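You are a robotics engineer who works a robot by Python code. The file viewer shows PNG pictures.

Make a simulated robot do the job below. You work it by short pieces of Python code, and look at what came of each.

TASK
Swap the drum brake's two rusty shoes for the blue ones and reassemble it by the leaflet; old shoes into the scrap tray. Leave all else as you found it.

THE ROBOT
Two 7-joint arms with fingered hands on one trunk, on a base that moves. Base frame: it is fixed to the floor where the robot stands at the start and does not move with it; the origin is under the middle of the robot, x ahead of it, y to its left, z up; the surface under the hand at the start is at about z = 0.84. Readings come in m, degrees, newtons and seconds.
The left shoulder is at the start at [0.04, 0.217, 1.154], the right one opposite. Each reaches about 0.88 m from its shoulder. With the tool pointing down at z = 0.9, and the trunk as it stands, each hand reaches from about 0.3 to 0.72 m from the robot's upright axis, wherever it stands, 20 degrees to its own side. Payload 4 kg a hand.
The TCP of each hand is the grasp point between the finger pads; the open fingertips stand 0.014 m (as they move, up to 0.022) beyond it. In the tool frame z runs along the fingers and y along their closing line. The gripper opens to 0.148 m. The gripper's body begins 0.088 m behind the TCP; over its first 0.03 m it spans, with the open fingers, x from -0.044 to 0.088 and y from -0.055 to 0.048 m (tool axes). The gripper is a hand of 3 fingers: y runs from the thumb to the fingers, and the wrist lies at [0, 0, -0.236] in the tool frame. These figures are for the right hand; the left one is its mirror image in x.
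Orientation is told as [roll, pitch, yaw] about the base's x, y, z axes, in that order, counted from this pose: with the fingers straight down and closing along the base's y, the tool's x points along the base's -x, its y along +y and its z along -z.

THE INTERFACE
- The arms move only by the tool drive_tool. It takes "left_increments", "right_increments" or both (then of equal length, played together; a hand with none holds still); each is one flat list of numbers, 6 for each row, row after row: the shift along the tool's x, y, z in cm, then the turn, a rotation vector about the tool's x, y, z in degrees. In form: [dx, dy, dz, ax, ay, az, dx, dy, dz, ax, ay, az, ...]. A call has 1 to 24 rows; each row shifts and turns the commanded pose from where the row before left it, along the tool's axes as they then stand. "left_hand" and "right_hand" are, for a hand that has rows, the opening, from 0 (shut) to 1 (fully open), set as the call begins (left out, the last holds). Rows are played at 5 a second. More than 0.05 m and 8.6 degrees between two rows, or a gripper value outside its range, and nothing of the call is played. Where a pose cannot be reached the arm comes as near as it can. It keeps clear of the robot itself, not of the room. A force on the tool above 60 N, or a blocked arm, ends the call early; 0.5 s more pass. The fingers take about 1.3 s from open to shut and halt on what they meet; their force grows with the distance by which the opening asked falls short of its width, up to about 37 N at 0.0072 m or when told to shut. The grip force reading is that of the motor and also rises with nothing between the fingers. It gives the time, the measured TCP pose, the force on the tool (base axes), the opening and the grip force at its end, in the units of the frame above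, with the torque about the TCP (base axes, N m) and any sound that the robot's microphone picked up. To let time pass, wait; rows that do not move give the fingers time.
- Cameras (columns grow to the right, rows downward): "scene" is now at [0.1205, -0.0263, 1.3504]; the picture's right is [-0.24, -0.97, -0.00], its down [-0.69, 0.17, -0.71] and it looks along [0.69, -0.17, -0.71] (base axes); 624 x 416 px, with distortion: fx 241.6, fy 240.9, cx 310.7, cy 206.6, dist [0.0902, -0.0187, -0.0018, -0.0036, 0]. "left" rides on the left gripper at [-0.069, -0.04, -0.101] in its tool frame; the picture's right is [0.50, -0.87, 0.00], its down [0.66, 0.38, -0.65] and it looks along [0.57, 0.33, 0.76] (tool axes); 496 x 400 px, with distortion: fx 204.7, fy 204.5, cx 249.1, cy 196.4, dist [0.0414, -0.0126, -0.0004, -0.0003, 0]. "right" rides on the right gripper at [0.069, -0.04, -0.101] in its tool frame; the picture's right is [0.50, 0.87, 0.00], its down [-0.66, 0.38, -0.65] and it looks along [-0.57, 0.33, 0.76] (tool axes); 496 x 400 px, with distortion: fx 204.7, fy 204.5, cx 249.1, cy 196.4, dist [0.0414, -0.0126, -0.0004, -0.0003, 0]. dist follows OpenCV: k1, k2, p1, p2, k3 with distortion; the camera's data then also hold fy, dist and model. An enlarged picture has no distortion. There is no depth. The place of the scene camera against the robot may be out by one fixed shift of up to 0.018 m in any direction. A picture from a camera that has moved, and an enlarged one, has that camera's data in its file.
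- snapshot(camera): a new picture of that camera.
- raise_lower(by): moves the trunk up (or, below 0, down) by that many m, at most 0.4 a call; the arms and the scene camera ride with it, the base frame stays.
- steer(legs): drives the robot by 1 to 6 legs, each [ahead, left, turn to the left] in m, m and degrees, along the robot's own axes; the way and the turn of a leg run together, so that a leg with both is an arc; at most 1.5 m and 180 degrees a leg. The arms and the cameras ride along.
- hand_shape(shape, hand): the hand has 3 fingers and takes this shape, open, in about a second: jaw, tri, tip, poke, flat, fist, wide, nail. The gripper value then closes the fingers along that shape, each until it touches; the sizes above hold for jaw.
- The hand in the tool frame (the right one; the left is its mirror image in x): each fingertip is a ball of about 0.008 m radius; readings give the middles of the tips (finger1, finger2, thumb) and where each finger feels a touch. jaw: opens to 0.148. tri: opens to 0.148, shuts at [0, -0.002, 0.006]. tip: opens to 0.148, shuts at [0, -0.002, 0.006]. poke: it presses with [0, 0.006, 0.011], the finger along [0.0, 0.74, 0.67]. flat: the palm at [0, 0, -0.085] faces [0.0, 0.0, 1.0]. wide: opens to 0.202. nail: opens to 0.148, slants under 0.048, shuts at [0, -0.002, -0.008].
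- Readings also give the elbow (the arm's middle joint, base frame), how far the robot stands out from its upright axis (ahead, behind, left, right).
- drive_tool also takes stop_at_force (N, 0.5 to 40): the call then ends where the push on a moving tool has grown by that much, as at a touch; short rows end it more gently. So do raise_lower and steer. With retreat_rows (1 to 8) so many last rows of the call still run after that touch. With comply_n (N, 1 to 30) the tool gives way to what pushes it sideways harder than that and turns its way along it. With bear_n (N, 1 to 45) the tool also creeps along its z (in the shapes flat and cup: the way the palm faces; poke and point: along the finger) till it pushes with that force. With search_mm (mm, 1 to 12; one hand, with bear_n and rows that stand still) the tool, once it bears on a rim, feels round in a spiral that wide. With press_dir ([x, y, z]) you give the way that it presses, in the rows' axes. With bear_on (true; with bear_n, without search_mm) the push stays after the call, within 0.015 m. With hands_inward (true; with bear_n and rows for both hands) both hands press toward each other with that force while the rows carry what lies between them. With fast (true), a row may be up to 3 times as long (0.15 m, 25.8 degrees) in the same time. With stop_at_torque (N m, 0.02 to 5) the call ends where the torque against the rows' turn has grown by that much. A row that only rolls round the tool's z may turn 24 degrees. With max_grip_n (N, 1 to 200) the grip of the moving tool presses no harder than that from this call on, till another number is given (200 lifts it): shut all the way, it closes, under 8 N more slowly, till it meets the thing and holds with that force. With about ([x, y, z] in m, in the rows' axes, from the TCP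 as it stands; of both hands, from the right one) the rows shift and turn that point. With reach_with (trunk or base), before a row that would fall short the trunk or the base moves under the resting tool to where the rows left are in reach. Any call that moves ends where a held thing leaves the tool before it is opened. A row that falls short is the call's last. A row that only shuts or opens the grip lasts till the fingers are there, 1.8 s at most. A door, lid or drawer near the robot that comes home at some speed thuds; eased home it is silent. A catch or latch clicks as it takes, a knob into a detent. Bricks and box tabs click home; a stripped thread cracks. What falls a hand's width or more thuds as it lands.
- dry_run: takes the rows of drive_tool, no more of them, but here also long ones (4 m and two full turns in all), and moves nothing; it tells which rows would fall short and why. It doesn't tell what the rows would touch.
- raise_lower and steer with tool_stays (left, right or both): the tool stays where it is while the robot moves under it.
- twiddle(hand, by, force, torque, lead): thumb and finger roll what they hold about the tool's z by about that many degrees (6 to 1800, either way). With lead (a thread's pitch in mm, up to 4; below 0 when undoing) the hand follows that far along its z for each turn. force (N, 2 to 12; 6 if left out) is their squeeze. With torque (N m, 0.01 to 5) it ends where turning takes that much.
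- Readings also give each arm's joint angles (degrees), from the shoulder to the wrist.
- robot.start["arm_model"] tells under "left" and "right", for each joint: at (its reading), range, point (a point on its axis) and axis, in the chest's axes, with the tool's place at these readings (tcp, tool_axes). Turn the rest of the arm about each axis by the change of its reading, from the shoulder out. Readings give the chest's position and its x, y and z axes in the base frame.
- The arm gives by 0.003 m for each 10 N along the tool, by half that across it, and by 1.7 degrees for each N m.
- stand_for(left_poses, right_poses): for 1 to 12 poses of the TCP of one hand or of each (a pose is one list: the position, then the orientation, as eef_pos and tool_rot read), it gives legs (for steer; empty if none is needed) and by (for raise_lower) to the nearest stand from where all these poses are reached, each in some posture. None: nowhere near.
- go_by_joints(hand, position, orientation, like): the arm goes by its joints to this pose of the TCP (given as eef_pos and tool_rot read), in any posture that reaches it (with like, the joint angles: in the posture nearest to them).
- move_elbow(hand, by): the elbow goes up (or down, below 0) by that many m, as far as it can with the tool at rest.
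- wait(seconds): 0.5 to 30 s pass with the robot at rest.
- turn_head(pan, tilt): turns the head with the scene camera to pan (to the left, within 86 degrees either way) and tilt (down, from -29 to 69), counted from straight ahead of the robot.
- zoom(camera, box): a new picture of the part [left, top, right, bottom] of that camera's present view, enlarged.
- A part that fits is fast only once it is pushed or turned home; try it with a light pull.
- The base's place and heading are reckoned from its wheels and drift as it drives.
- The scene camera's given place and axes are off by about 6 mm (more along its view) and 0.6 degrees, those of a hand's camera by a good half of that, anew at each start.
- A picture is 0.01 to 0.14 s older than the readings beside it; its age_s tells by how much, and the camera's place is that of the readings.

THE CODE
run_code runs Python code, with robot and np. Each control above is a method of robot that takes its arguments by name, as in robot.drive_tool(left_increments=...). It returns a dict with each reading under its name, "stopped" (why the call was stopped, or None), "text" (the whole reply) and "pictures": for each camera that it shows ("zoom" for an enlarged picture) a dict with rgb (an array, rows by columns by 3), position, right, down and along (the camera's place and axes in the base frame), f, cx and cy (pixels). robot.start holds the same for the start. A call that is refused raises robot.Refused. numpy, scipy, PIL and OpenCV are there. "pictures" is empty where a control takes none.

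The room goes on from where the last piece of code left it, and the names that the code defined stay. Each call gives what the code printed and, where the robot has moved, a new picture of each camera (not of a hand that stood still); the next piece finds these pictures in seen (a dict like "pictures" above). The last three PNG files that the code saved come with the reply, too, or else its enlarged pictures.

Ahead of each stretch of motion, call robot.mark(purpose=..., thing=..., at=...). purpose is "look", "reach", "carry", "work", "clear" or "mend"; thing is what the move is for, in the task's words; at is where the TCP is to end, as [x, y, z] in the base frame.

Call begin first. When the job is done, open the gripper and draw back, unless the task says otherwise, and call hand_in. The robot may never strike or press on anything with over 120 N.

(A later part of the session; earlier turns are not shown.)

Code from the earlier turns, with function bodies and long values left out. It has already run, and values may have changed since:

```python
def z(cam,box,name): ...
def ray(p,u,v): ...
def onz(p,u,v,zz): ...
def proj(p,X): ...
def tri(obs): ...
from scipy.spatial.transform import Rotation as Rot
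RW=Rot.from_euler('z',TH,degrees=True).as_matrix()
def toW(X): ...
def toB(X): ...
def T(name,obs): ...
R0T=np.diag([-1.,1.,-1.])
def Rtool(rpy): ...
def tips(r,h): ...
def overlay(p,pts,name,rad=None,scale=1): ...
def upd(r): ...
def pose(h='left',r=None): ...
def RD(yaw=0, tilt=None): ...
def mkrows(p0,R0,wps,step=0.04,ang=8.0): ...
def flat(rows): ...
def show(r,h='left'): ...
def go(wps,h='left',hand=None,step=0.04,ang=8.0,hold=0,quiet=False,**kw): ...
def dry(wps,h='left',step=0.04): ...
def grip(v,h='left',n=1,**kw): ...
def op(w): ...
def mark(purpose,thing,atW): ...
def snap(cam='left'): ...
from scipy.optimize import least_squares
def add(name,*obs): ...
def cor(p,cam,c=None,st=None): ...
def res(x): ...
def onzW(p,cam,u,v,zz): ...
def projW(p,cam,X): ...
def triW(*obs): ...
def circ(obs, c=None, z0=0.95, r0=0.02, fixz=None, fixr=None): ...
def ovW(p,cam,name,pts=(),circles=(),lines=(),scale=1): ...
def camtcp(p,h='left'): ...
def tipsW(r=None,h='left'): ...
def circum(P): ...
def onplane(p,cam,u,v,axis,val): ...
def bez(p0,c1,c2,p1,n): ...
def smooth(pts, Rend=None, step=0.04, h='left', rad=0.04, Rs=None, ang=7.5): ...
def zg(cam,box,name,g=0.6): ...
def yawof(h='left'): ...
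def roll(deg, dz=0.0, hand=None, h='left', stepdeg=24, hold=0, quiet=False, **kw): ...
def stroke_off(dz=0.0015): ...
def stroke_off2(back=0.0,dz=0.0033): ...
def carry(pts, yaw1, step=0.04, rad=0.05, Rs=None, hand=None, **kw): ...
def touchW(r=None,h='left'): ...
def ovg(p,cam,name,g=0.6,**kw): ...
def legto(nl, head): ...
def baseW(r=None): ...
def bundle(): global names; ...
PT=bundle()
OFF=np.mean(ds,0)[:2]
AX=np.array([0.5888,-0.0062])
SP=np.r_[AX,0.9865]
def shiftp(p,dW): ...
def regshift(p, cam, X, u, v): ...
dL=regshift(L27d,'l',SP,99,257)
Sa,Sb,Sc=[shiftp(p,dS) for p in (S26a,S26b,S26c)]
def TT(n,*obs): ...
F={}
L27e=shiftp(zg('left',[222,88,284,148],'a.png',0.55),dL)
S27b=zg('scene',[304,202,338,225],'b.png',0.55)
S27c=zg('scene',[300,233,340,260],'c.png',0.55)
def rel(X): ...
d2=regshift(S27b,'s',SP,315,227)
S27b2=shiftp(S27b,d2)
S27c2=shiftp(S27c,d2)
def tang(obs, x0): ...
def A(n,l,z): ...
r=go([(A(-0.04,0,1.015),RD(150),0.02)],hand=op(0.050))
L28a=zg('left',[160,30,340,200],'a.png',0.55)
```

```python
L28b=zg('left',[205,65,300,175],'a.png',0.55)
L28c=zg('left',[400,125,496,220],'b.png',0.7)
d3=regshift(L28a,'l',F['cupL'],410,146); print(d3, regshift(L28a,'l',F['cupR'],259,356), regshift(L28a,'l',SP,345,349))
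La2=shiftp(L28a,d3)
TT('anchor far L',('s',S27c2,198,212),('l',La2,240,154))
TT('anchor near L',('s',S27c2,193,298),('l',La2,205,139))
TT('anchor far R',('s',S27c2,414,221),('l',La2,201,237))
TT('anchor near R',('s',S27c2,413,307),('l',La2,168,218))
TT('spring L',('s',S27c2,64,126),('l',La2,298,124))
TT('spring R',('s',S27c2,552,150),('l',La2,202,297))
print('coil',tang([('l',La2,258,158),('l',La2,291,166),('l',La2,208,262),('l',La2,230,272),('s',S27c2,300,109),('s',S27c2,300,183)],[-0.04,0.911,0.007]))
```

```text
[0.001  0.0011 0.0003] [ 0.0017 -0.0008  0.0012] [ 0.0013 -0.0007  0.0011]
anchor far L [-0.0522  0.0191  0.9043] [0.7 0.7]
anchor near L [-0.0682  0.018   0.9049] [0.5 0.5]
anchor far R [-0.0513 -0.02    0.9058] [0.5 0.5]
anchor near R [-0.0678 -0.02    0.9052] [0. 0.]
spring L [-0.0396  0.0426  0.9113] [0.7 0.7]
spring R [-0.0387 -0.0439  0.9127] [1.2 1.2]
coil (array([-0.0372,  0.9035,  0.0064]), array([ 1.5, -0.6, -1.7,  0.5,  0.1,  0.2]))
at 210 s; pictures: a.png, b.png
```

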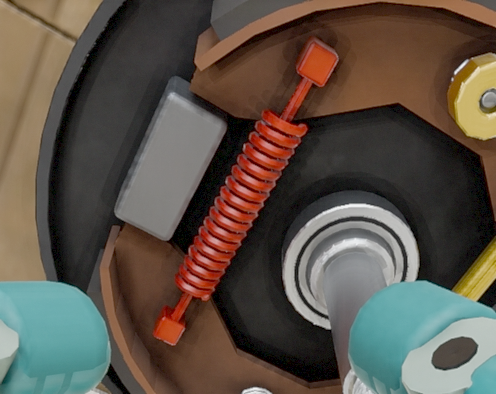

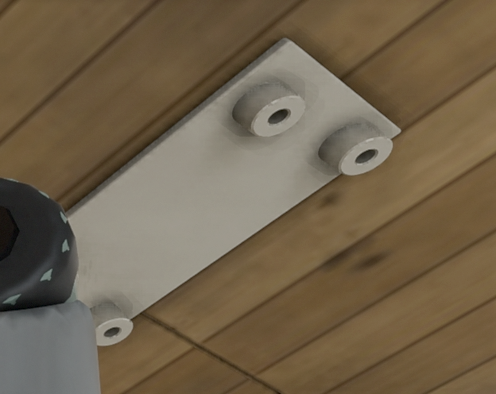

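```python
RS=RD(150,[0,12,0])
r=go([(A(-0.035,0,0.96),RS,0.02),(A(-0.034,0,0.94),RS,0.01)],hand=op(0.038))
L29a=zg('left',[185,90,315,215],'a.png',0.55)
r=go([(A(-0.034,0,0.918),RS,0.004)],stop_at_force=3,hold=1)
print(rel(tipsW()),[rel(t) for t in touchW()])
L29b=zg('left',[175,100,325,235],'b.png',0.55)
S29=zg('scene',[290,205,354,262],'c.png',0.55)
```

```text
left t 212.0 W [ 0.5538 -0.0038  0.94  ] rpy [  6.3 -10.6 149.4] F [-0.2  0.7 -0.6] M [ 0.01  0.   -0.03] w 0.0384 g 0.0 stop None
    {"left joints allow a turn about the tool's z of": [320.0, -40.0]}
left t 213.6 W [ 0.5563 -0.0072  0.9191] rpy [  5.9 -10.3 149.4] F [ 0.7 -1.  -0.1] M [ 0.04 -0.02 -0.05] w 0.0385 g 0.1 stop None
    {"left joints allow a turn about the tool's z of": [330.0, -40.0]}
[[-0.0599 -0.0013  0.9185]
 [-0.0204 -0.0238  0.9108]
 [-0.0204  0.0223  0.9105]] []
at 214 s; pictures: scene, left, a.png, b.png, c.png
```

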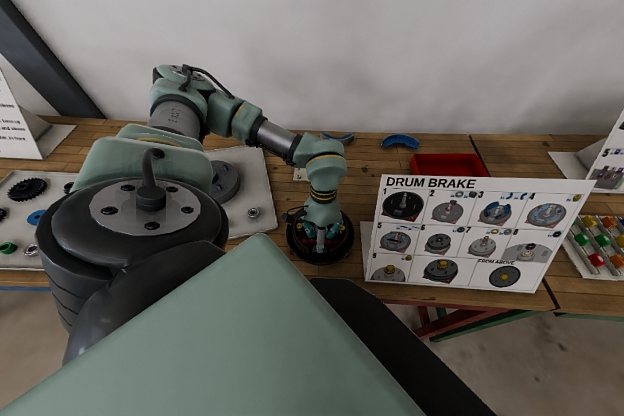

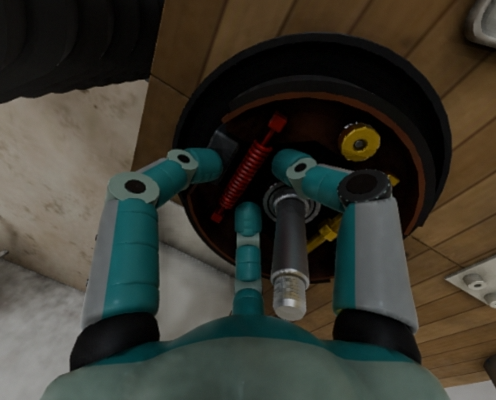

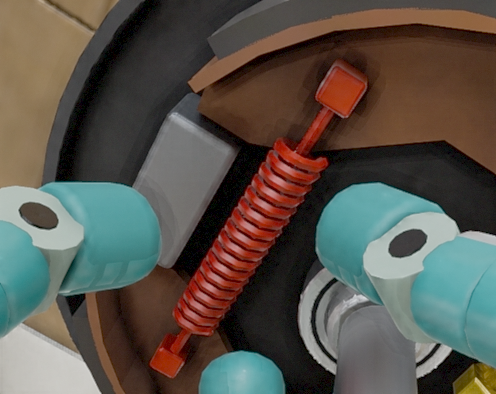

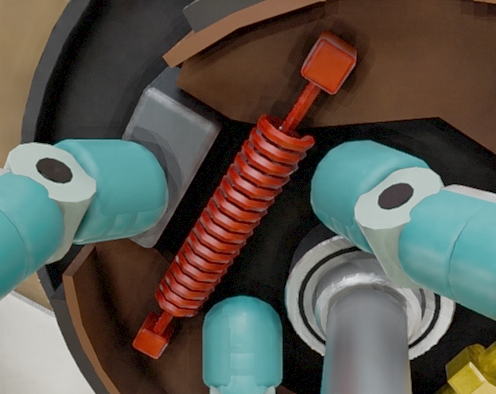

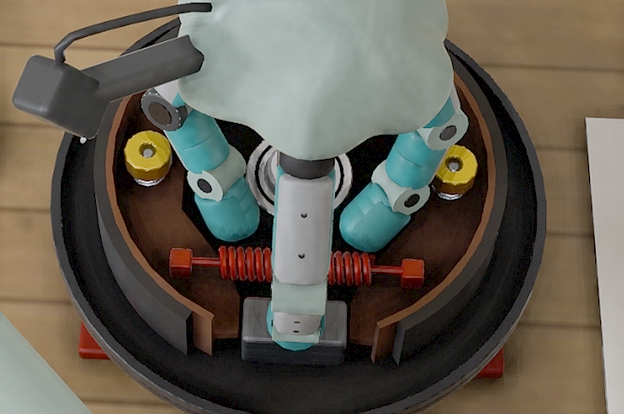

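```python
def shiftW(d,n=1,hold=0,hand=None,quiet=False,**kw):
    p,R=pose(); row=list(R.T@np.array(d,float)*100/n)+[0,0,0]
    a={'left_increments':flat([row]*n+[[0]*6]*hold)}
    if hand is not None: a['left_hand']=float(hand)
    out=upd(robot.drive_tool(**a,**kw))
    if not quiet: show(out)
    return out
def rep(): print('tips',rel(tipsW()).tolist(),'touch',[rel(t).tolist() for t in touchW()])
r=shiftW([-0.0012,0.0005,-0.001],hold=5,hand=0,max_grip_n=20); rep()
L30a=zg('left',[175,100,325,235],'a.png',0.55)
SPRGRIP=pose()
mark('work','return spring',A(-0.034,0,0.94))
r=shiftW([0,0,0.003],n=2,hold=2); rep()
L30b=zg('left',[175,100,325,235],'b.png',0.55)
S30=zg('scene',[290,205,354,262],'c.png',0.55)
```

```text
left t 215.3 W [ 0.5553 -0.0081  0.9212] rpy [  6.2 -10.4 149.3] F [ 1.3  0.1 10. ] M [ 0.    0.2  -0.04] w 0.0005 g 6.8 stop None
    {'left_mean force': [-0.49, 0.23, 6.41], 'left_touch': [[-0.0173, 0.0086, 0.0156], [0.0036, 0.0042, 0.0085], [-0.0026, -0.0047, 0.0103]], 'right_mean force': [-0.03, 0.15, -0.01], "left joints allow a turn about the tool's z of": [330.0, -40.0]}
tips [[-0.0555, -0.002, 0.9182], [-0.0289, -0.0089, 0.9134], [-0.0305, 0.0053, 0.9127]] touch [[-0.0556, -0.0006, 0.91], [-0.0343, -0.0073, 0.9127], [-0.0355, 0.0035, 0.9111]]
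left t 216.7 W [ 0.555  -0.0082  0.9216] rpy [  6.  -10.3 149.3] F [ 0.9 -1.8  0.6] M [-0.02 -0.01  0.  ] w 0.003 g 14.1 stop None
    {'left_mean force': [1.05, -0.62, 1.03], 'left_touch': [[-0.0115, 0.0059, 0.0074], None, None], 'right_mean force': [0.22, -0.15, 0.06], "left joints allow a turn about the tool's z of": [330.0, -40.0]}
tips [[-0.0525, -0.0023, 0.9195], [-0.0319, -0.0071, 0.9156], [-0.032, 0.003, 0.916]] touch [[-0.0479, -0.0013, 0.917]]
at 217 s; pictures: scene, left, a.png, b.png, c.png
```

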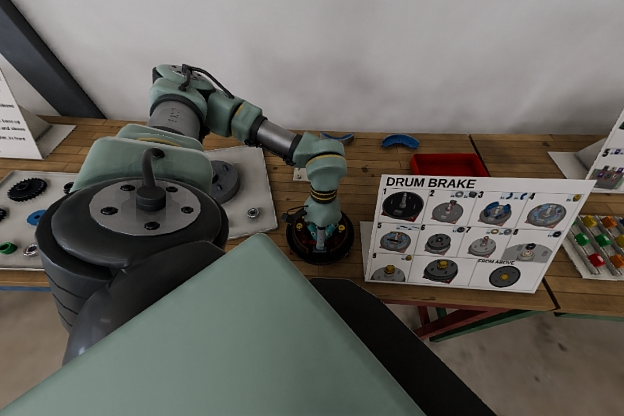

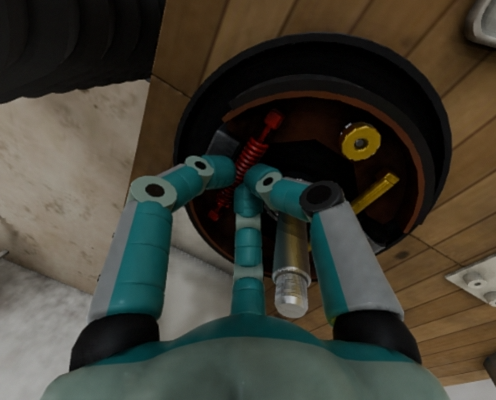

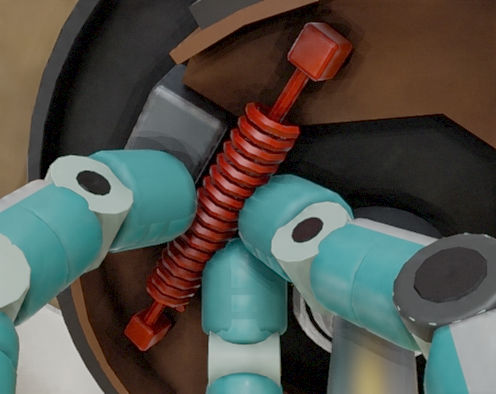

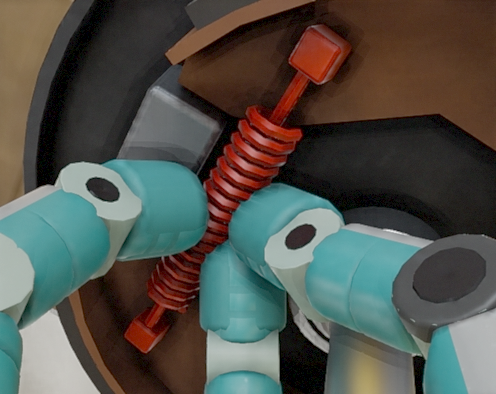

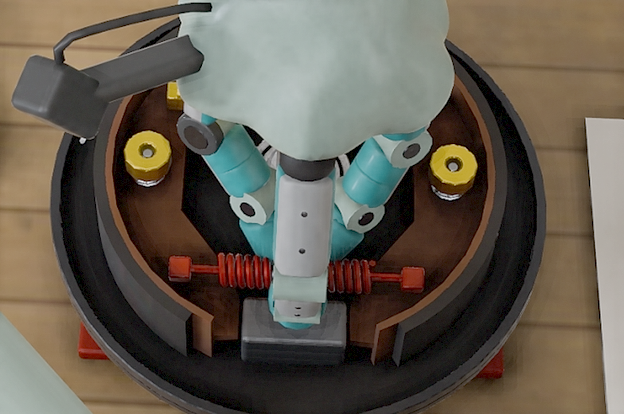

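```python
r=upd(robot.wait(seconds=0.8)); show(r); rep(); print(r['left_fingertips'])
L31=zg('left',[175,100,325,235],'a.png',0.55)
S31=zg('scene',[298,228,344,259],'b.png',0.55)
```

```text
left t 217.5 W [ 0.5549 -0.0081  0.9216] rpy [  6.  -10.3 149.3] F [2.2 0.5 0.5] M [ 0.04 -0.01 -0.02] w 0.0028 g 20.2 stop None
    {'left_mean force': [1.39, -0.97, 1.04], 'left_touch': [[-0.0101, 0.0058, 0.007], None, None], 'right_mean force': [0.12, 0.09, -0.08]}
tips [[-0.0509, -0.0021, 0.9202], [-0.032, -0.0071, 0.9156], [-0.0321, 0.0029, 0.9161]] touch [[-0.0467, -0.0019, 0.9172]]
[[-0.014, 0.0084, 0.0049], [0.0053, 0.0029, 0.0055], [0.0001, -0.0056, 0.005]]
at 217 s; pictures: scene, a.png, b.png
```

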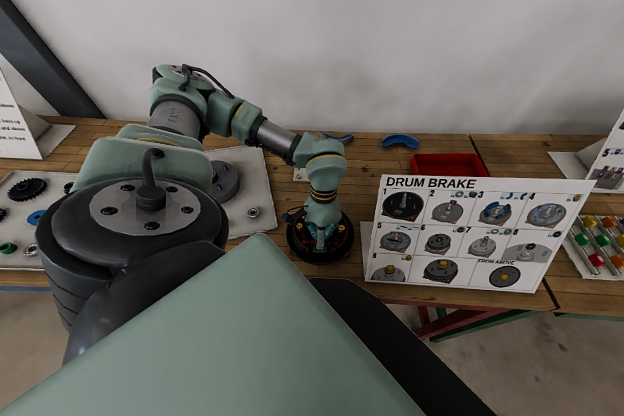

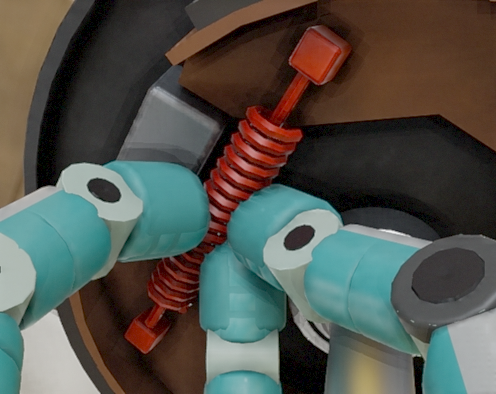

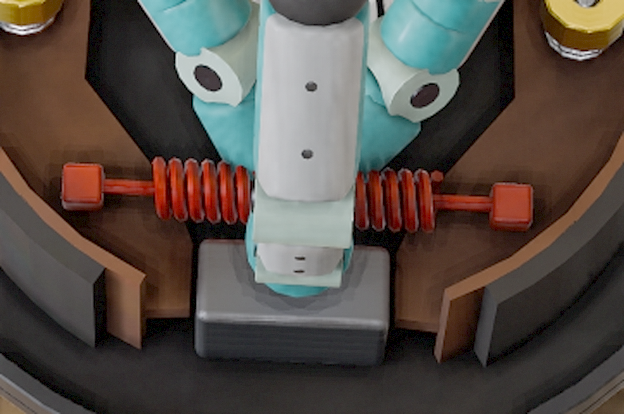

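```python
r=shiftW([0,0,0.004],n=2,hold=2); rep()
L32=zg('left',[175,100,325,235],'a.png',0.55)
S32=zg('scene',[298,228,344,259],'b.png',0.55)
```

```text
left t 218.4 W [ 0.5552 -0.0069  0.9252] rpy [  6.  -10.3 149.3] F [ 0.4  0.8 -1.3] M [-0.01 -0.   -0.02] w 0.0026 g 14.5 stop None
    {'left_mean force': [0.2, 0.54, -0.17], 'left_touch': [[-0.01, 0.0054, 0.0066], None, None], 'right_mean force': [0.2, 0.15, 0.06], "left joints allow a turn about the tool's z of": [330.0, -40.0]}
tips [[-0.0508, -0.0008, 0.9226], [-0.0307, -0.0063, 0.9182], [-0.0319, 0.0048, 0.9194]] touch [[-0.046, -0.0003, 0.9211]]
at 218 s; pictures: scene, left, a.png, b.png
```

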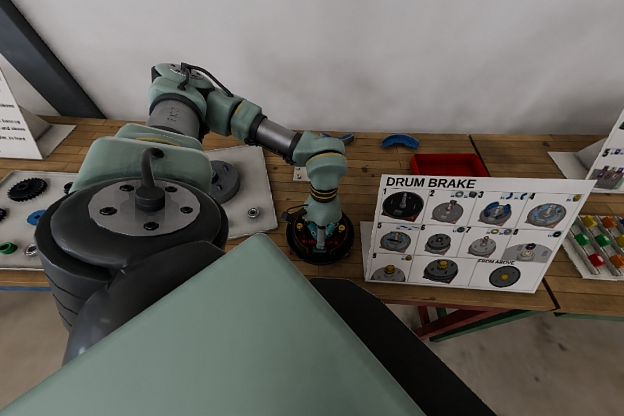

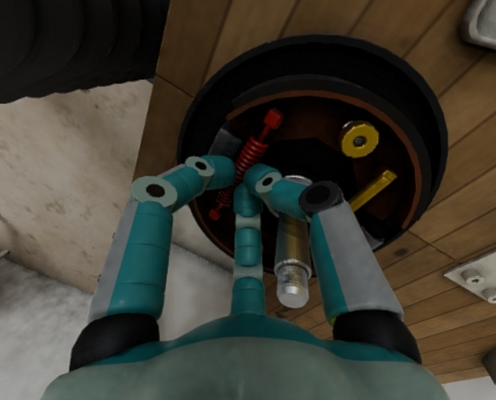

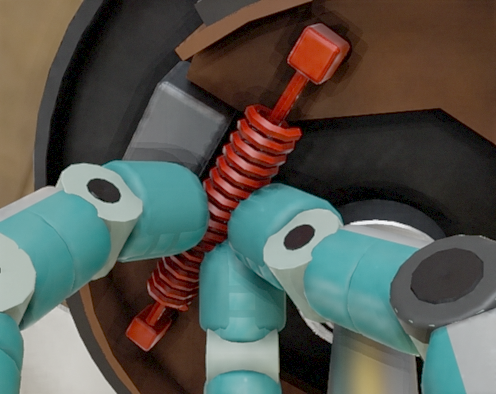

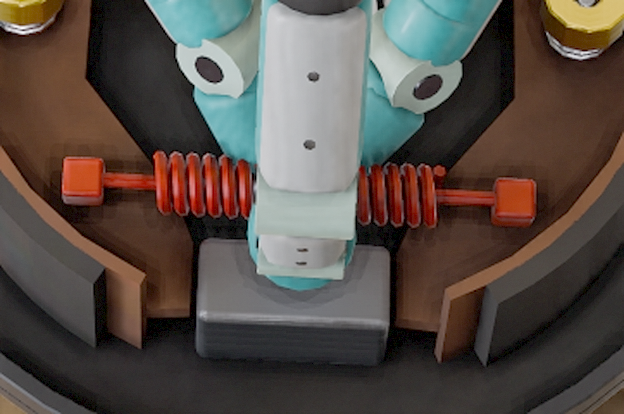

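```python
BOSS={k:PT[k]+np.r_[OFF,0] for k in ('bossFL','bossFR','bossBL','bossBR')}
mark('carry','return spring',(BOSS['bossFL']+BOSS['bossFR'])/2+[0.007,0,0.017])
r=shiftW([0,0,0.016],n=4,stop_at_force=4); rep()
L33=zg('left',[175,100,325,235],'a.png',0.55)
S33=zg('scene',[298,222,344,259],'b.png',0.55)
```

```text
left t 219.6 W [ 0.5539 -0.007   0.9416] rpy [  6.  -10.3 149.3] F [ 0.7 -1.   0.8] M [0.   0.04 0.  ] w 0.0026 g 14.0 stop None
    {'left_touch': [[-0.01, 0.0063, 0.0066], None, None], "left joints allow a turn about the tool's z of": [320.0, -40.0]}
tips [[-0.0522, -0.0009, 0.939], [-0.0333, -0.0057, 0.9349], [-0.0332, 0.0047, 0.9358]] touch [[-0.0478, -0.0012, 0.9376]]
at 220 s; pictures: scene, left, a.png, b.png
```

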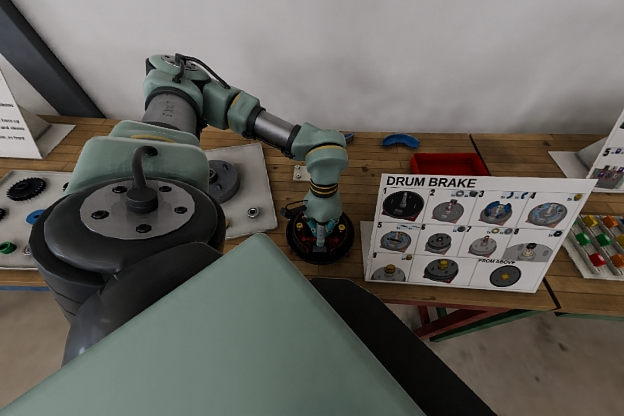

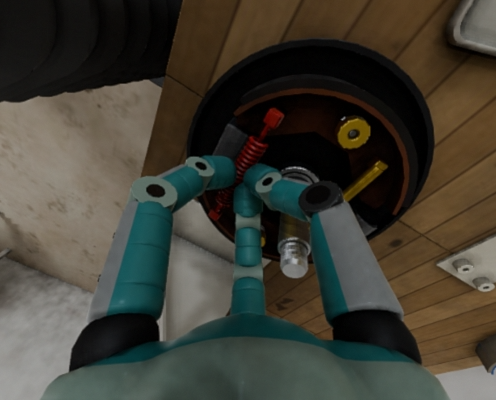

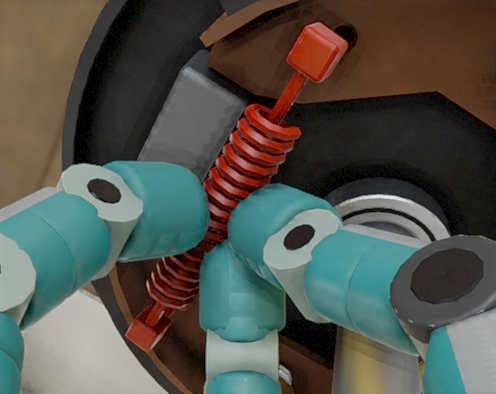

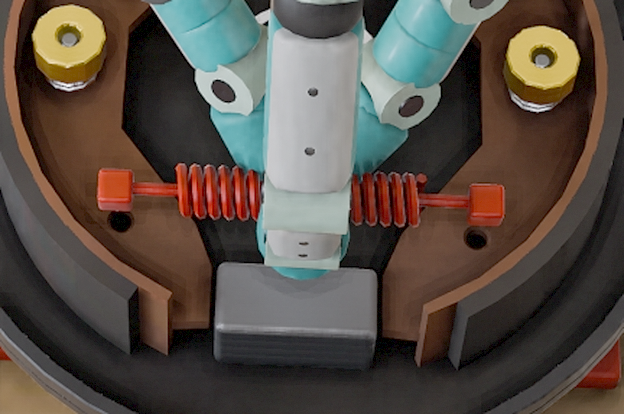

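```python
L33a=zg('left',[255,98,295,140],'a.png',0.6)
L33b=zg('left',[200,190,240,230],'b.png',0.6)
S33b=zg('scene',[299,233,319,247],'c.png',0.6)
```

```text
at 220 s; pictures: a.png, b.png, c.png
```

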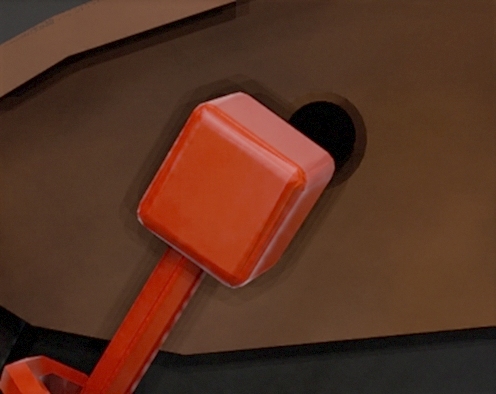

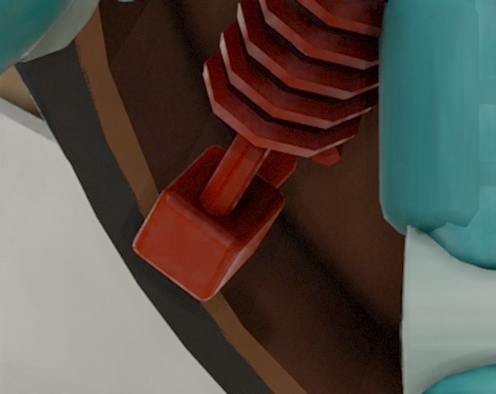

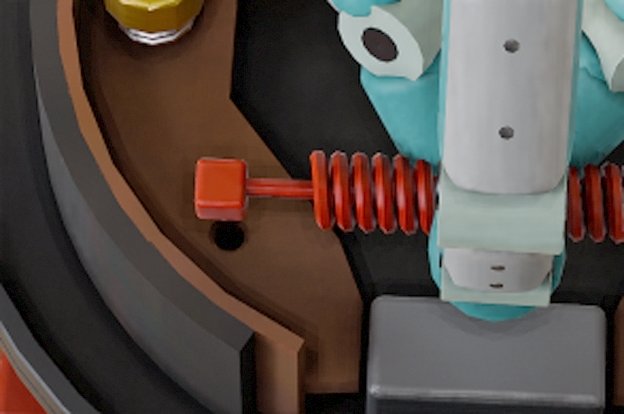

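```python
def fitbar(obs,half,w,h,x0,free_dims=True):
    # obs: (cam,pic,end(+1 left/-1 right),dn,dl_outer,top(0)/bottom(1),u,v); origin midway between the block tops
    def pts(x):
        R=Rot.from_rotvec(x[3:6]).as_matrix(); ww,hh=x[6],x[7]
        return [x[:3]+R@np.array([dn*ww/2,e*(half+do*ww/2),-b*hh]) for cam,p,e,dn,do,b,u,v in obs]
    def f(x):
        out=[]
        for X,(cam,p,e,dn,do,b,u,v) in zip(pts(x),obs):
            out+=list((projW(p,cam,X)[0]-[u,v])/(2.0 if cam=='l' else 6.0))
        return out+[(x[6]-w)/(0.001 if free_dims else 1e-5),(x[7]-h)/(0.002 if free_dims else 1e-5)]
    s=least_squares(f,np.r_[x0,0,0,0,w,h],x_scale=[.001]*3+[.01]*3+[.001]*2)
    return s.x,np.round(s.fun,1)
ob=[('l',L33a,1,-1,1,0,199,103),('l',L33a,1,1,1,0,311,174),('l',L33a,1,1,-1,0,237,291),('l',L33a,1,-1,-1,0,133,217),('l',L33a,1,-1,1,1,242,89),('l',L33a,1,1,1,1,339,160),
    ('l',L33b,-1,-1,-1,0,163,192),('l',L33b,-1,1,-1,0,240,240),('l',L33b,-1,1,1,0,206,303),('l',L33b,-1,-1,1,0,131,246),('l',L33b,-1,-1,-1,1,217,143),('l',L33b,-1,1,-1,1,287,198)]
x,e=fitbar(ob,0.043,0.008,0.0095,A(-0.042,0,0.937)); print(rel(x[:3]),np.degrees(x[3:6]),x[6:],e)
Rs_=Rot.from_rotvec(x[3:6]).as_matrix()
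for L in (0.012,0.015,0.018): print(L,projW(L33b,'l',x[:3]+Rs_@[0,-0.043,-L]))
S33r=shiftp(S33,regshift(S33,'s',F['cupL'],69,34))
print('holes',rel(onzW(S33r,'s',120,221,0.9045)),rel(onzW(S33r,'s',476,239,0.9045)), rel(onzW(L33a,'l',322,135,0.9045)))
print('blocks',TT('L',('s',S33r,115,185),('l',L33a,220,196)),TT('R',('s',S33r,487,199),('l',L33b,185,245)))
print(pose()[0]-np.r_[AX,0])
```

```text
[-0.0456  0.0003  0.9355] [  0.7198 -13.1014   1.3242] [0.0075 0.008 ] [ 1.5 -1.3 -1.5  1.7 -0.3 -0.3  0.7 -0.5 -1.1 -0.4  0.4  0.5  1.3 -1.6  0.2  2.9 -0.8 -0.2  0.3  0.5 -0.8 -0.6  0.2 -0.8 -0.5 -0.8]
0.012 [[256.8444 174.3427]]
0.015 [[273.4982 157.5834]]
0.018 [[289.6915 141.2875]]
holes [-0.0409  0.0432  0.9045] [-0.0401 -0.0431  0.9045] [-0.0408  0.043   0.9045]
L [-0.0466  0.043   0.934 ] [0.1 0.1]
R [-0.0446 -0.0434  0.9342] [0.1 0.1]
blocks [0.5422 0.0368 0.934 ] [ 0.5442 -0.0496  0.9342]
[-0.0349 -0.0008  0.9416]
at 220 s; pictures: none, as the robot has not moved
```

```python
def camW(p,cam='l'):
    q=cor(p,cam); return toW(q['position']), RW.T@np.stack([q['right'],q['down'],q['along']],1)
_al=np.array([0.5665,0.3271,0.7564]); _al/=np.linalg.norm(_al); _ri=np.array([0.5,-0.8660,0]); _ri-=_al*(_ri@_al); _ri/=np.linalg.norm(_ri)
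MCT=np.stack([_ri,np.cross(_al,_ri),_al],1); CPT=np.array([-0.0688,-0.0397,-0.1008])
def toolof(p):
    M=RW.T@np.stack([p['right'],p['down'],p['along']],1); U,_,Vt=np.linalg.svd(M@MCT.T); R=U@Vt
    return toW(p['position'])-R@CPT,R
def inhand(p,Xo,Ro):
    pt,Rt=toolof(p); return Rt.T@(np.array(Xo)-pt),Rt.T@Ro
def toolfor(ih,Xo,Ro):
    Rt=Ro@ih[1].T; return np.array(Xo)-Rt@ih[0],Rt
def objnow(ih,p):
    pt,Rt=toolof(p); return pt+Rt@ih[0],Rt@ih[1]
def Rz(a): return Rot.from_euler('z',a,degrees=True).as_matrix()
def travel(pts,R1,dyaw,step=0.04,rad=0.05,Rs=(0,1),hand=None,test=False,**kw):
    p,R=pose(); lo,hi=Rs
    dl=Rot.from_matrix(Rz(-dyaw)@R1@R.T).as_rotvec()
    w=smooth(pts,R,step=step,rad=rad)
    n=int(np.ceil((abs(dyaw)+0.6*np.degrees(np.linalg.norm(dl)))/8.0/(hi-lo)))+1
    if n>len(w):
        L=sum(np.linalg.norm(b-a) for a,b in zip([p]+[x[0] for x in w[:-1]],[x[0] for x in w]))
        w=smooth(pts,R,step=L/(n-1.01),rad=rad)
    N=len(w); out=[]
    for i,(q,_,s) in enumerate(w):
        g=np.clip(((i+1)/N-lo)/(hi-lo),0,1)
        out.append((q,Rz(dyaw*g)@Rot.from_rotvec(dl*g).as_matrix()@R,s))
    if test:
        rows=mkrows(p,R,out[1::2]+([out[-1]] if N%2 else []),10,170); return robot.dry_run(left_increments=flat(rows[:24]))['text']
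    return go(out,ang=8.55,hand=hand,**kw)
print(toolof(L33a)[0],pose()[0],np.degrees(Rot.from_matrix(toolof(L33a)[1]@pose()[1].T).as_rotvec()))
IH=inhand(L33a,x[:3],Rs_); print(IH[0])
print(BOSS)
for k,(u,v) in dict(bossFL=(279,116),bossBL=(366,156),bossBR=(112,331)).items(): print(k,onzW(L28c,'l',u,v,0.853))
mid=(BOSS['bossFL']+BOSS['bossFR'])/2; mid[2]=0.853
pt,Rt=toolfor(IH,mid+[0,0,0.008+0.03],Rz(180-1)); print(pt,Rot.from_matrix(Rt@R0T).as_euler('xyz',degrees=True))
p,_=pose()
pts=[[p[0],p[1],1.02],[0.70,0.02,1.02],pt+[0,0,0.04],pt]
print(travel(pts,Rt,-181,Rs=(0.22,0.95),test=True))
```

```text
[ 0.5527 -0.0062  0.9418] [ 0.5539 -0.007   0.9416] [-0.1075 -0.0823  0.0431]
[-0.007   0.0038  0.0081]
{'bossFL': array([0.8386, 0.0797, 0.8518]), 'bossFR': array([ 0.8369, -0.0074,  0.8532]), 'bossBL': array([0.882 , 0.0861, 0.8523]), 'bossBR': array([ 0.883 , -0.0127,  0.8521])}
bossFL [0.836  0.0816 0.853 ]
bossBL [0.8799 0.0882 0.853 ]
bossBR [ 0.8808 -0.0097  0.853 ]
[0.8272 0.0368 0.895 ] [ 13.9556 -20.8686 -35.1235]
every row is in reach
left fingertips at the last pose, as now bent (base frame): [[0.793, -0.294, 0.897], [0.779, -0.282, 0.889], [0.774, -0.292, 0.888]]
at 220 s; pictures: scene
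```

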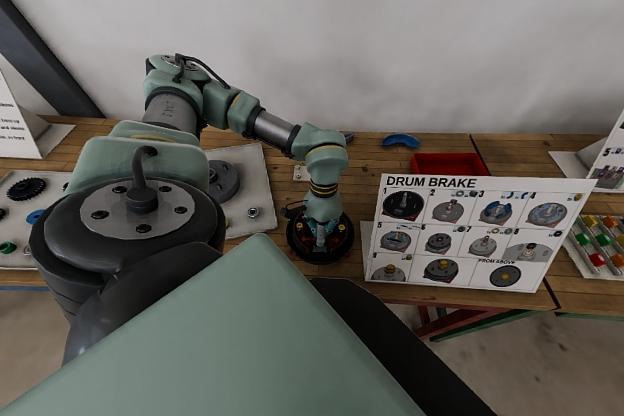

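```python
pts=[[p[0],p[1],1.04],[0.70,0.02,1.03],pt+[0,0,0.04],pt]
r=travel(pts,Rt,-181,Rs=(0.2,0.95),rad=0.04); rep()
L34=zg('left',[180,70,320,235],'a.png',0.7)
S34=zg('scene',[288,150,338,190],'b.png',0.7)
print(r['left_joint angles'])
```

```text
left t 227.5 W [0.8278 0.038  0.8944] rpy [ 14.  -21.1 -34.9] F [-0.1 -0.4 -0.9] M [-0.03  0.02  0.03] w 0.0021 g 13.9 stop None
    {'left_touch': [[-0.0104, 0.006, 0.008], None, None], "left joints allow a turn about the tool's z of": [140.0, -230.0]}
tips [[0.2551, 0.0439, 0.8962], [0.2381, 0.0496, 0.8878], [0.2385, 0.0388, 0.8883]] touch [[0.2533, 0.0437, 0.8923]]
[86.0, 66.9, -125.6, 100.3, -149.1, 61.3, -36.9]
at 227 s; pictures: scene, left, a.png, b.png
```

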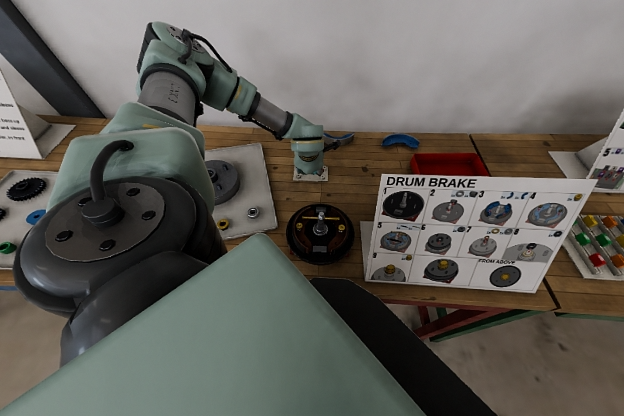

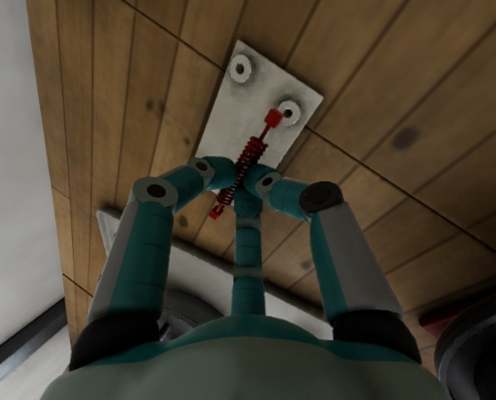

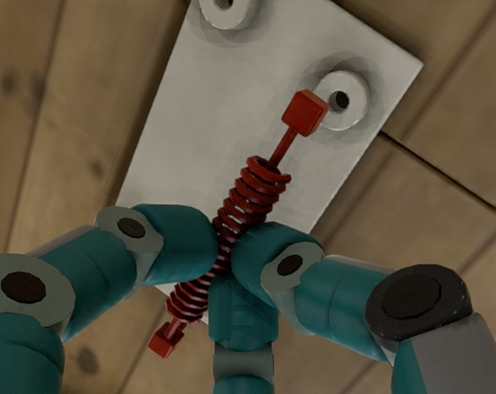

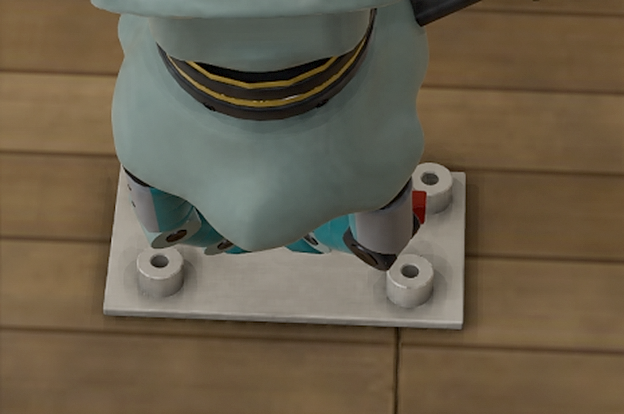

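```python
L34a=zg('left',[255,92,305,140],'a.png',0.7)
L34b=zg('left',[200,190,240,230],'b.png',0.7)
L34c=zg('left',[215,35,330,135],'c.png',0.7)
for k,(u,v) in dict(FL=(160,261),FR=(410,271),BR=(430,178)).items(): print(k,onzW(S34,'s',u,v,0.853))
```

```text
FL [0.8362 0.0827 0.853 ]
FR [ 0.8371 -0.0037  0.853 ]
BR [ 0.8818 -0.009   0.853 ]
at 227 s; pictures: a.png, b.png, c.png
```

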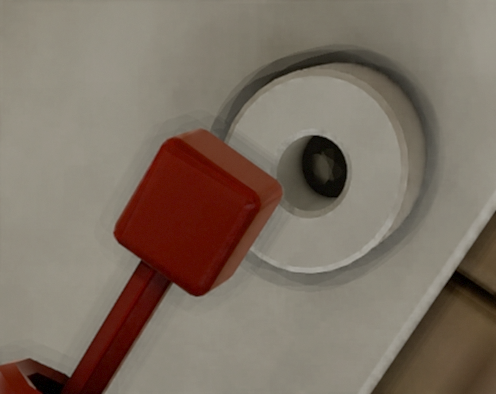

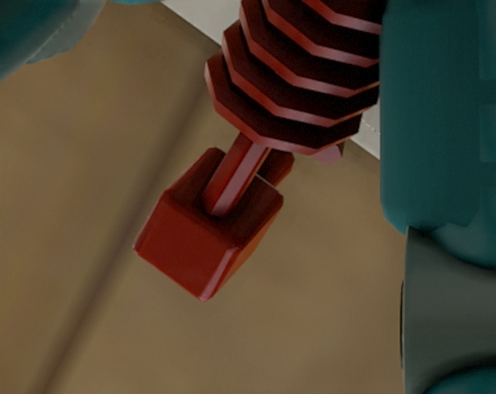

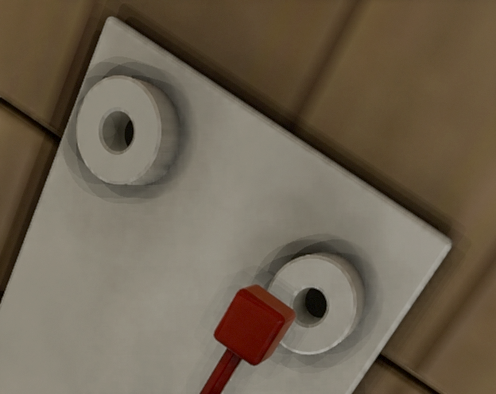

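```python
for zz in (0.850,0.853,0.856):
    a=onzW(L34c,'l',310,304,zz); b=onzW(L34c,'l',116,130,zz); print(zz,a,b,np.linalg.norm(a-b))
print(triW(('l',L34c,310,304),('s',S34,410,271)),triW(('l',L34c,116,130),('s',S34,430,178)),triW(('l',L34c,116,130),('l',L28c,112,331)))
Xo,Ro=objnow(IH,L34a); print(Xo,np.degrees(Rot.from_matrix(Ro).as_rotvec()),[Xo+Ro@[0,e*0.043,-0.015] for e in (1,-1)])
FR=onzW(L34a,'l',313,172,0.853); print(FR)
yawp=np.degrees(np.arctan2(0.8371-0.8362,0.0864)); print(yawp)
Rg=Rz(180+yawp); mid=FR+Rz(yawp)@[0,0.043,0]
def gorel(pic,pt,Rt,step=0.01,**kw):
    # move so that the tool, now at the pose of the picture, comes to (pt,Rt)
    p0,R0=toolof(pic); rows=mkrows(p0,R0,[(pt,Rt,step)],step,8)+[[0]*6]*kw.pop('hold',0)
    hand=kw.pop('hand',None); a={'left_increments':flat(rows)}
    if hand is not None: a['left_hand']=float(hand)
    out=upd(robot.drive_tool(**a,**kw)); show(out); return out
pt,Rt=toolfor(IH,mid+[0,0,0.008+0.012],Rg); print(pt)
r=gorel(L34a,pt,Rt,step=0.006,stop_at_force=3)
L35a=zg('left',[255,92,305,140],'a.png',0.7)
L35b=zg('left',[195,175,245,230],'b.png',0.7)
S35=zg('scene',[288,155,338,190],'c.png',0.7)
```

```text
0.85 [ 0.839  -0.0045  0.85  ] [ 0.8846 -0.0096  0.85  ] 0.04586615543019078
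0.853 [ 0.8386 -0.0051  0.853 ] [ 0.8833 -0.0101  0.853 ] 0.04498727768283244
0.856 [ 0.8382 -0.0057  0.856 ] [ 0.8821 -0.0106  0.856 ] 0.044108399935474094
(array([ 0.8391, -0.0041,  0.8506]), array([0.5, 0.5])) (array([ 0.8848, -0.0093,  0.8498]), array([0.3, 0.3])) (array([ 0.8841, -0.01  ,  0.8508]), array([0.3, 0.3]))
[0.84   0.0379 0.8902] [ -0.405    0.2045 179.0728] [array([ 0.8394, -0.0051,  0.8753]), array([0.8408, 0.0809, 0.8751])]
[ 0.8385 -0.0049  0.853 ]
0.5968094512291114
[0.8274 0.0384 0.877 ]
left t 228.7 W [0.8263 0.0369 0.8777] rpy [ 14.  -21.  -33.5] F [0.5 0.6 0.4] M [-0.08  0.03  0.02] w 0.0021 g 14.4 stop None
    {'left_touch': [[-0.0097, 0.0067, 0.0081], None, None], "left joints allow a turn about the tool's z of": [150.0, -230.0]}
at 229 s; pictures: scene, left, a.png, b.png, c.png
```

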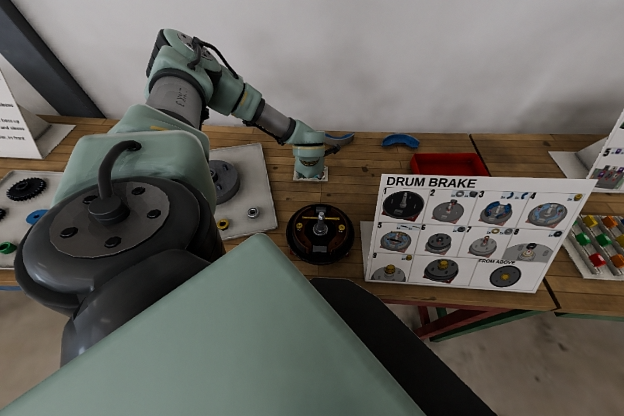

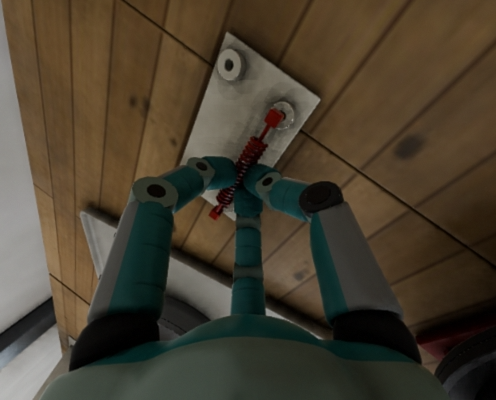

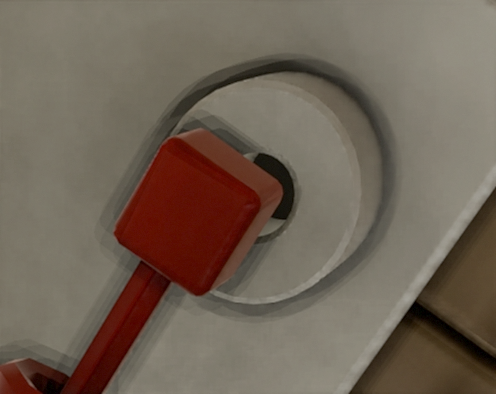

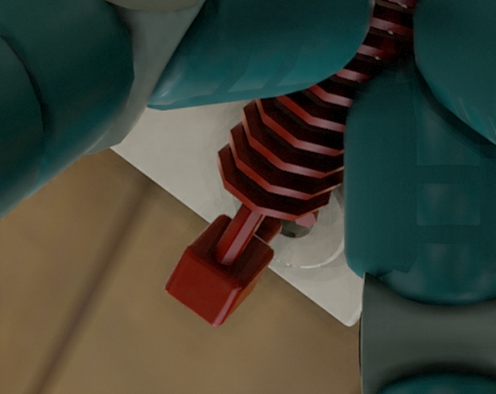

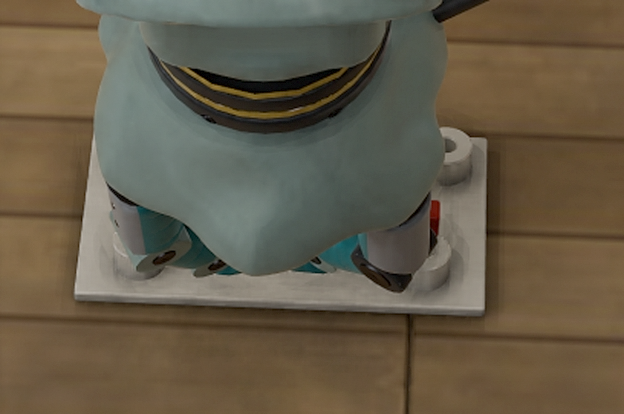

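```python
from scipy.optimize import brentq
def twoholes(pa,ua,pb,ub,dist,z0):
    f=lambda zz: np.linalg.norm(onzW(pa,'l',*ua,zz)-onzW(pb,'l',*ub,zz))-dist
    zz=brentq(f,z0-0.03,z0+0.03); return onzW(pa,'l',*ua,zz),onzW(pb,'l',*ub,zz)
a,b=twoholes(L35a,(257,193),L35b,(295,224),0.086,0.853); print(a,b)
Xo,Ro=objnow(IH,L35a); pins=[Xo+Ro@[0,e*0.043,-0.015] for e in (1,-1)]; print(pins)
ovg(L35a,'l','a.png',g=0.7,pts=[pins[0],np.r_[pins[0][:2],a[2]]],circles=[(*a,0.003),(*a,0.0075)])
ovg(L35b,'l','b.png',g=0.7,pts=[pins[1],np.r_[pins[1][:2],b[2]]],circles=[(*b,0.003),(*b,0.0075)])
```

```text
[ 0.8366 -0.0059  0.8567] [0.8338 0.0801 0.8567]
[array([ 0.8373, -0.0056,  0.8593]), array([0.8364, 0.0803, 0.8592])]
at 229 s; pictures: a.png, b.png
```

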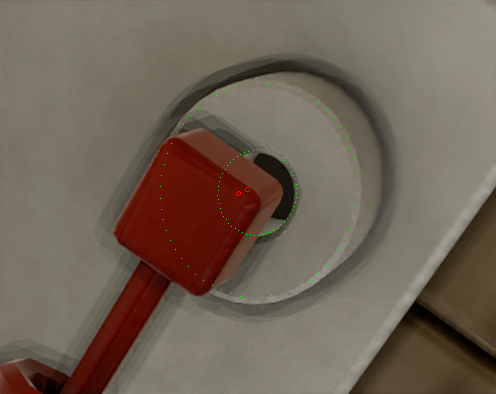

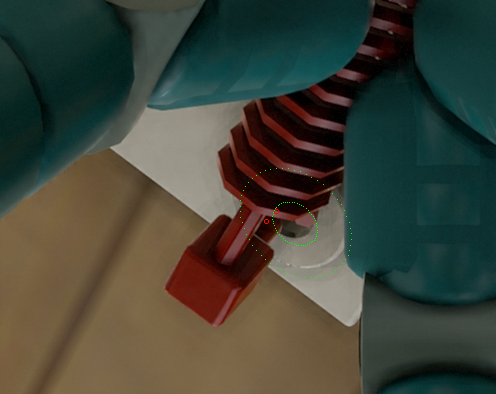

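```python
def twoc(obsA,obsB,rad,dist,z0):
    def f(x):
        zz=x[0]; ca=x[1:3]; cb=ca+dist*np.array([np.cos(x[3]),np.sin(x[3])])
        return [ (np.linalg.norm(onzW(p,'l',u,v,zz)[:2]-c)-rad)*1000 for (p,pts),c in ((obsA,ca),(obsB,cb)) for u,v in pts]
    ca=np.mean([onzW(obsA[0],'l',u,v,z0)[:2] for u,v in obsA[1]],0); cb=np.mean([onzW(obsB[0],'l',u,v,z0)[:2] for u,v in obsB[1]],0)
    s=least_squares(f,np.r_[z0,ca,np.arctan2(*(cb-ca)[::-1])],x_scale=[.001,.001,.001,.01]); x=s.x
    return np.r_[x[1:3],x[0]],np.r_[x[1:3]+dist*np.array([np.cos(x[3]),np.sin(x[3])]),x[0]],np.round(s.fun,2)
a,b,e=twoc((L35a,[(362,195),(255,83),(265,305),(335,122),(335,270),(190,107)]),(L35b,[(343,235),(305,268),(333,259),(280,262),(337,208)]),0.0076,0.086,0.853); print(a,b,e)
ovg(L35b,'l','b.png',g=0.7,pts=[pins[1],np.r_[pins[1][:2],b[2]]],circles=[(*b,0.003),(*b,0.0076)])
mid=(a+b)/2; yawp=np.degrees(np.arctan2(a[0]-b[0],b[1]-a[1])); print(mid,yawp,Xo,np.degrees(Rot.from_matrix(Ro).as_rotvec()))
```

```text
[ 0.8365 -0.0056  0.8559] [0.8354 0.0804 0.8559] [ 0.14  0.15  0.36 -0.16  0.4   0.63  0.08 -0.06  0.27 -0.32 -0.28]
[0.8359 0.0374 0.8559] 0.6937574075173077 [0.8369 0.0374 0.8742] [   0.083    -0.0394 -179.4191]
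at 229 s; pictures: b.png
```

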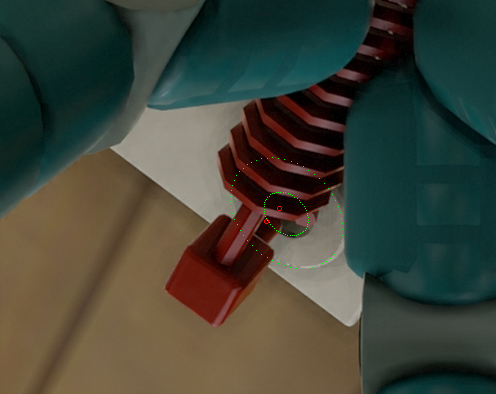

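```python
z0=pose()[0][2]
r=shiftW([-0.001,0,-0.002])
r=shiftW([0,0,-0.012],n=8,stop_at_force=2.5); rep(); print('went down',z0-pose()[0][2])
L36a=zg('left',[255,92,305,140],'a.png',0.7)
L36b=zg('left',[195,175,245,230],'b.png',0.7)
S36=zg('scene',[288,155,338,190],'c.png',0.7)
```

```text
left t 229.3 W [0.8245 0.0385 0.8767] rpy [ 14.  -21.  -33.5] F [ 0.1 -0.2 -0.4] M [ 0.01 -0.02 -0.01] w 0.0021 g 13.8 stop None
    {'left_touch': [[-0.0099, 0.0062, 0.0083], None, None], "left joints allow a turn about the tool's z of": [150.0, -230.0]}
left t 231.4 W [0.8259 0.0371 0.8686] rpy [ 14.  -21.  -33.5] F [-0.5 -1.1  2.2] M [-0.03  0.03  0.  ] w 0.0027 g 17.4 stop stopped in row 8 (left hand): the force on the tool changed by as much as was asked; the commanded pose now lies on the row's line, as far along as the tool got
    {'left_touch': [[-0.0098, 0.005, 0.0071], None, None], "left joints allow a turn about the tool's z of": [150.0, -230.0], 'stopped in row 8 (left hand)': "the force on the tool changed by as much as was asked; the commanded pose now lies on the row's line, as far along as the tool got"}
tips [[0.2531, 0.0434, 0.8704], [0.236, 0.0487, 0.862], [0.2366, 0.0388, 0.8631]] touch [[0.25, 0.0426, 0.8668]]
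went down 0.009099999999999997
at 231 s; pictures: scene, left, a.png, b.png, c.png
```

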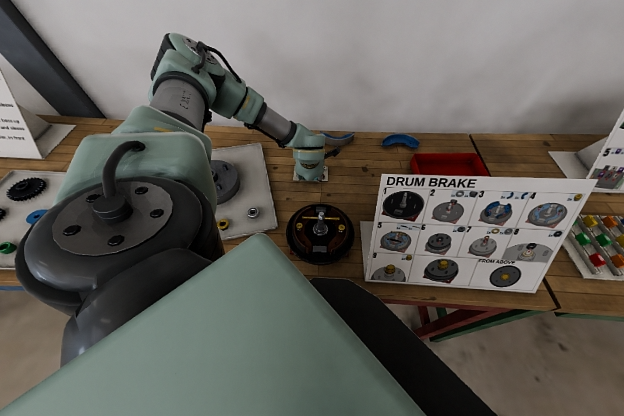

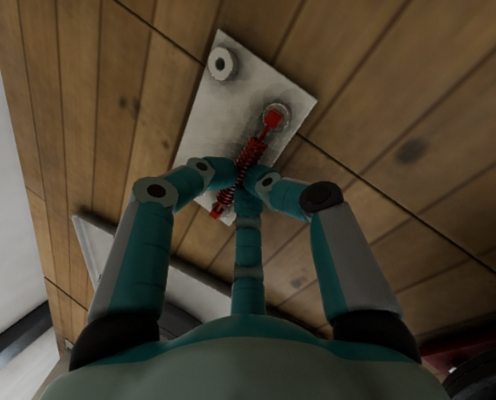

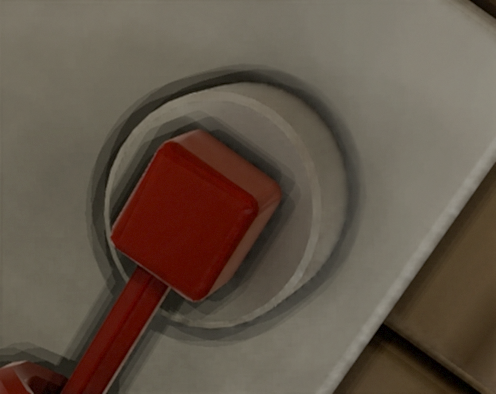

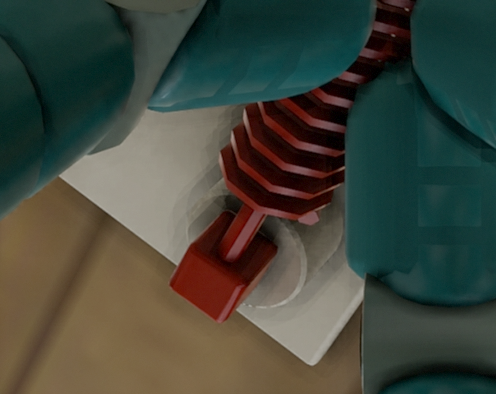

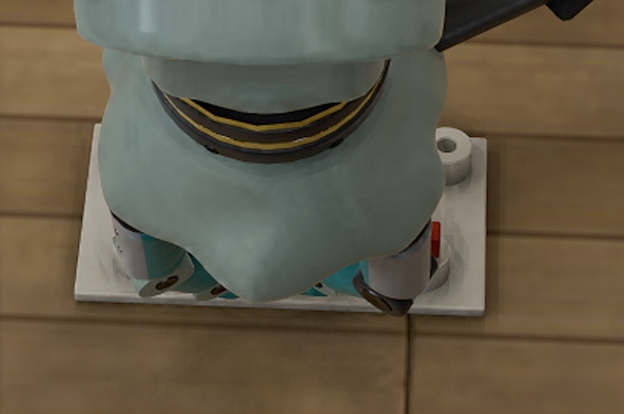

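```python
SPRSET=pose(); SPRIH=IH
p,Rr=pose()
mark('clear','return spring',p+[0,0,0.05])
r=grip(op(0.026)); rep()
L37=zg('left',[180,70,320,235],'a.png',0.7)
RST=RD(90,[0,-20,0])
mark('reach','adjuster strut',A(0.028,0,0.926))
pts=[p+[-0.008,0,0.06],A(0.11,0.01,1.0),A(0.035,0,1.0),A(0.029,0,0.955)]
print(travel(pts,RST,123.5,Rs=(0.15,0.8),test=True))
```

```text
left t 232.5 W [0.8255 0.0372 0.8685] rpy [ 14.  -21.  -33.5] F [-0.5 -0.9  0.2] M [-0.02  0.01 -0.01] w 0.0262 g 0.1 stop None
    {'left_mean force': [0.22, -0.28, 0.78], 'right_mean force': [0.11, 0.0, 0.02], "left joints allow a turn about the tool's z of": [150.0, -230.0]}
tips [[0.2599, 0.043, 0.8729], [0.2297, 0.0618, 0.8587], [0.2295, 0.026, 0.8589]] touch []
every row is in reach
left fingertips at the last pose, as now bent (base frame): [[0.566, -0.225, 0.947], [0.552, -0.259, 0.947], [0.586, -0.254, 0.958]]
at 232 s; pictures: scene, left, a.png
```

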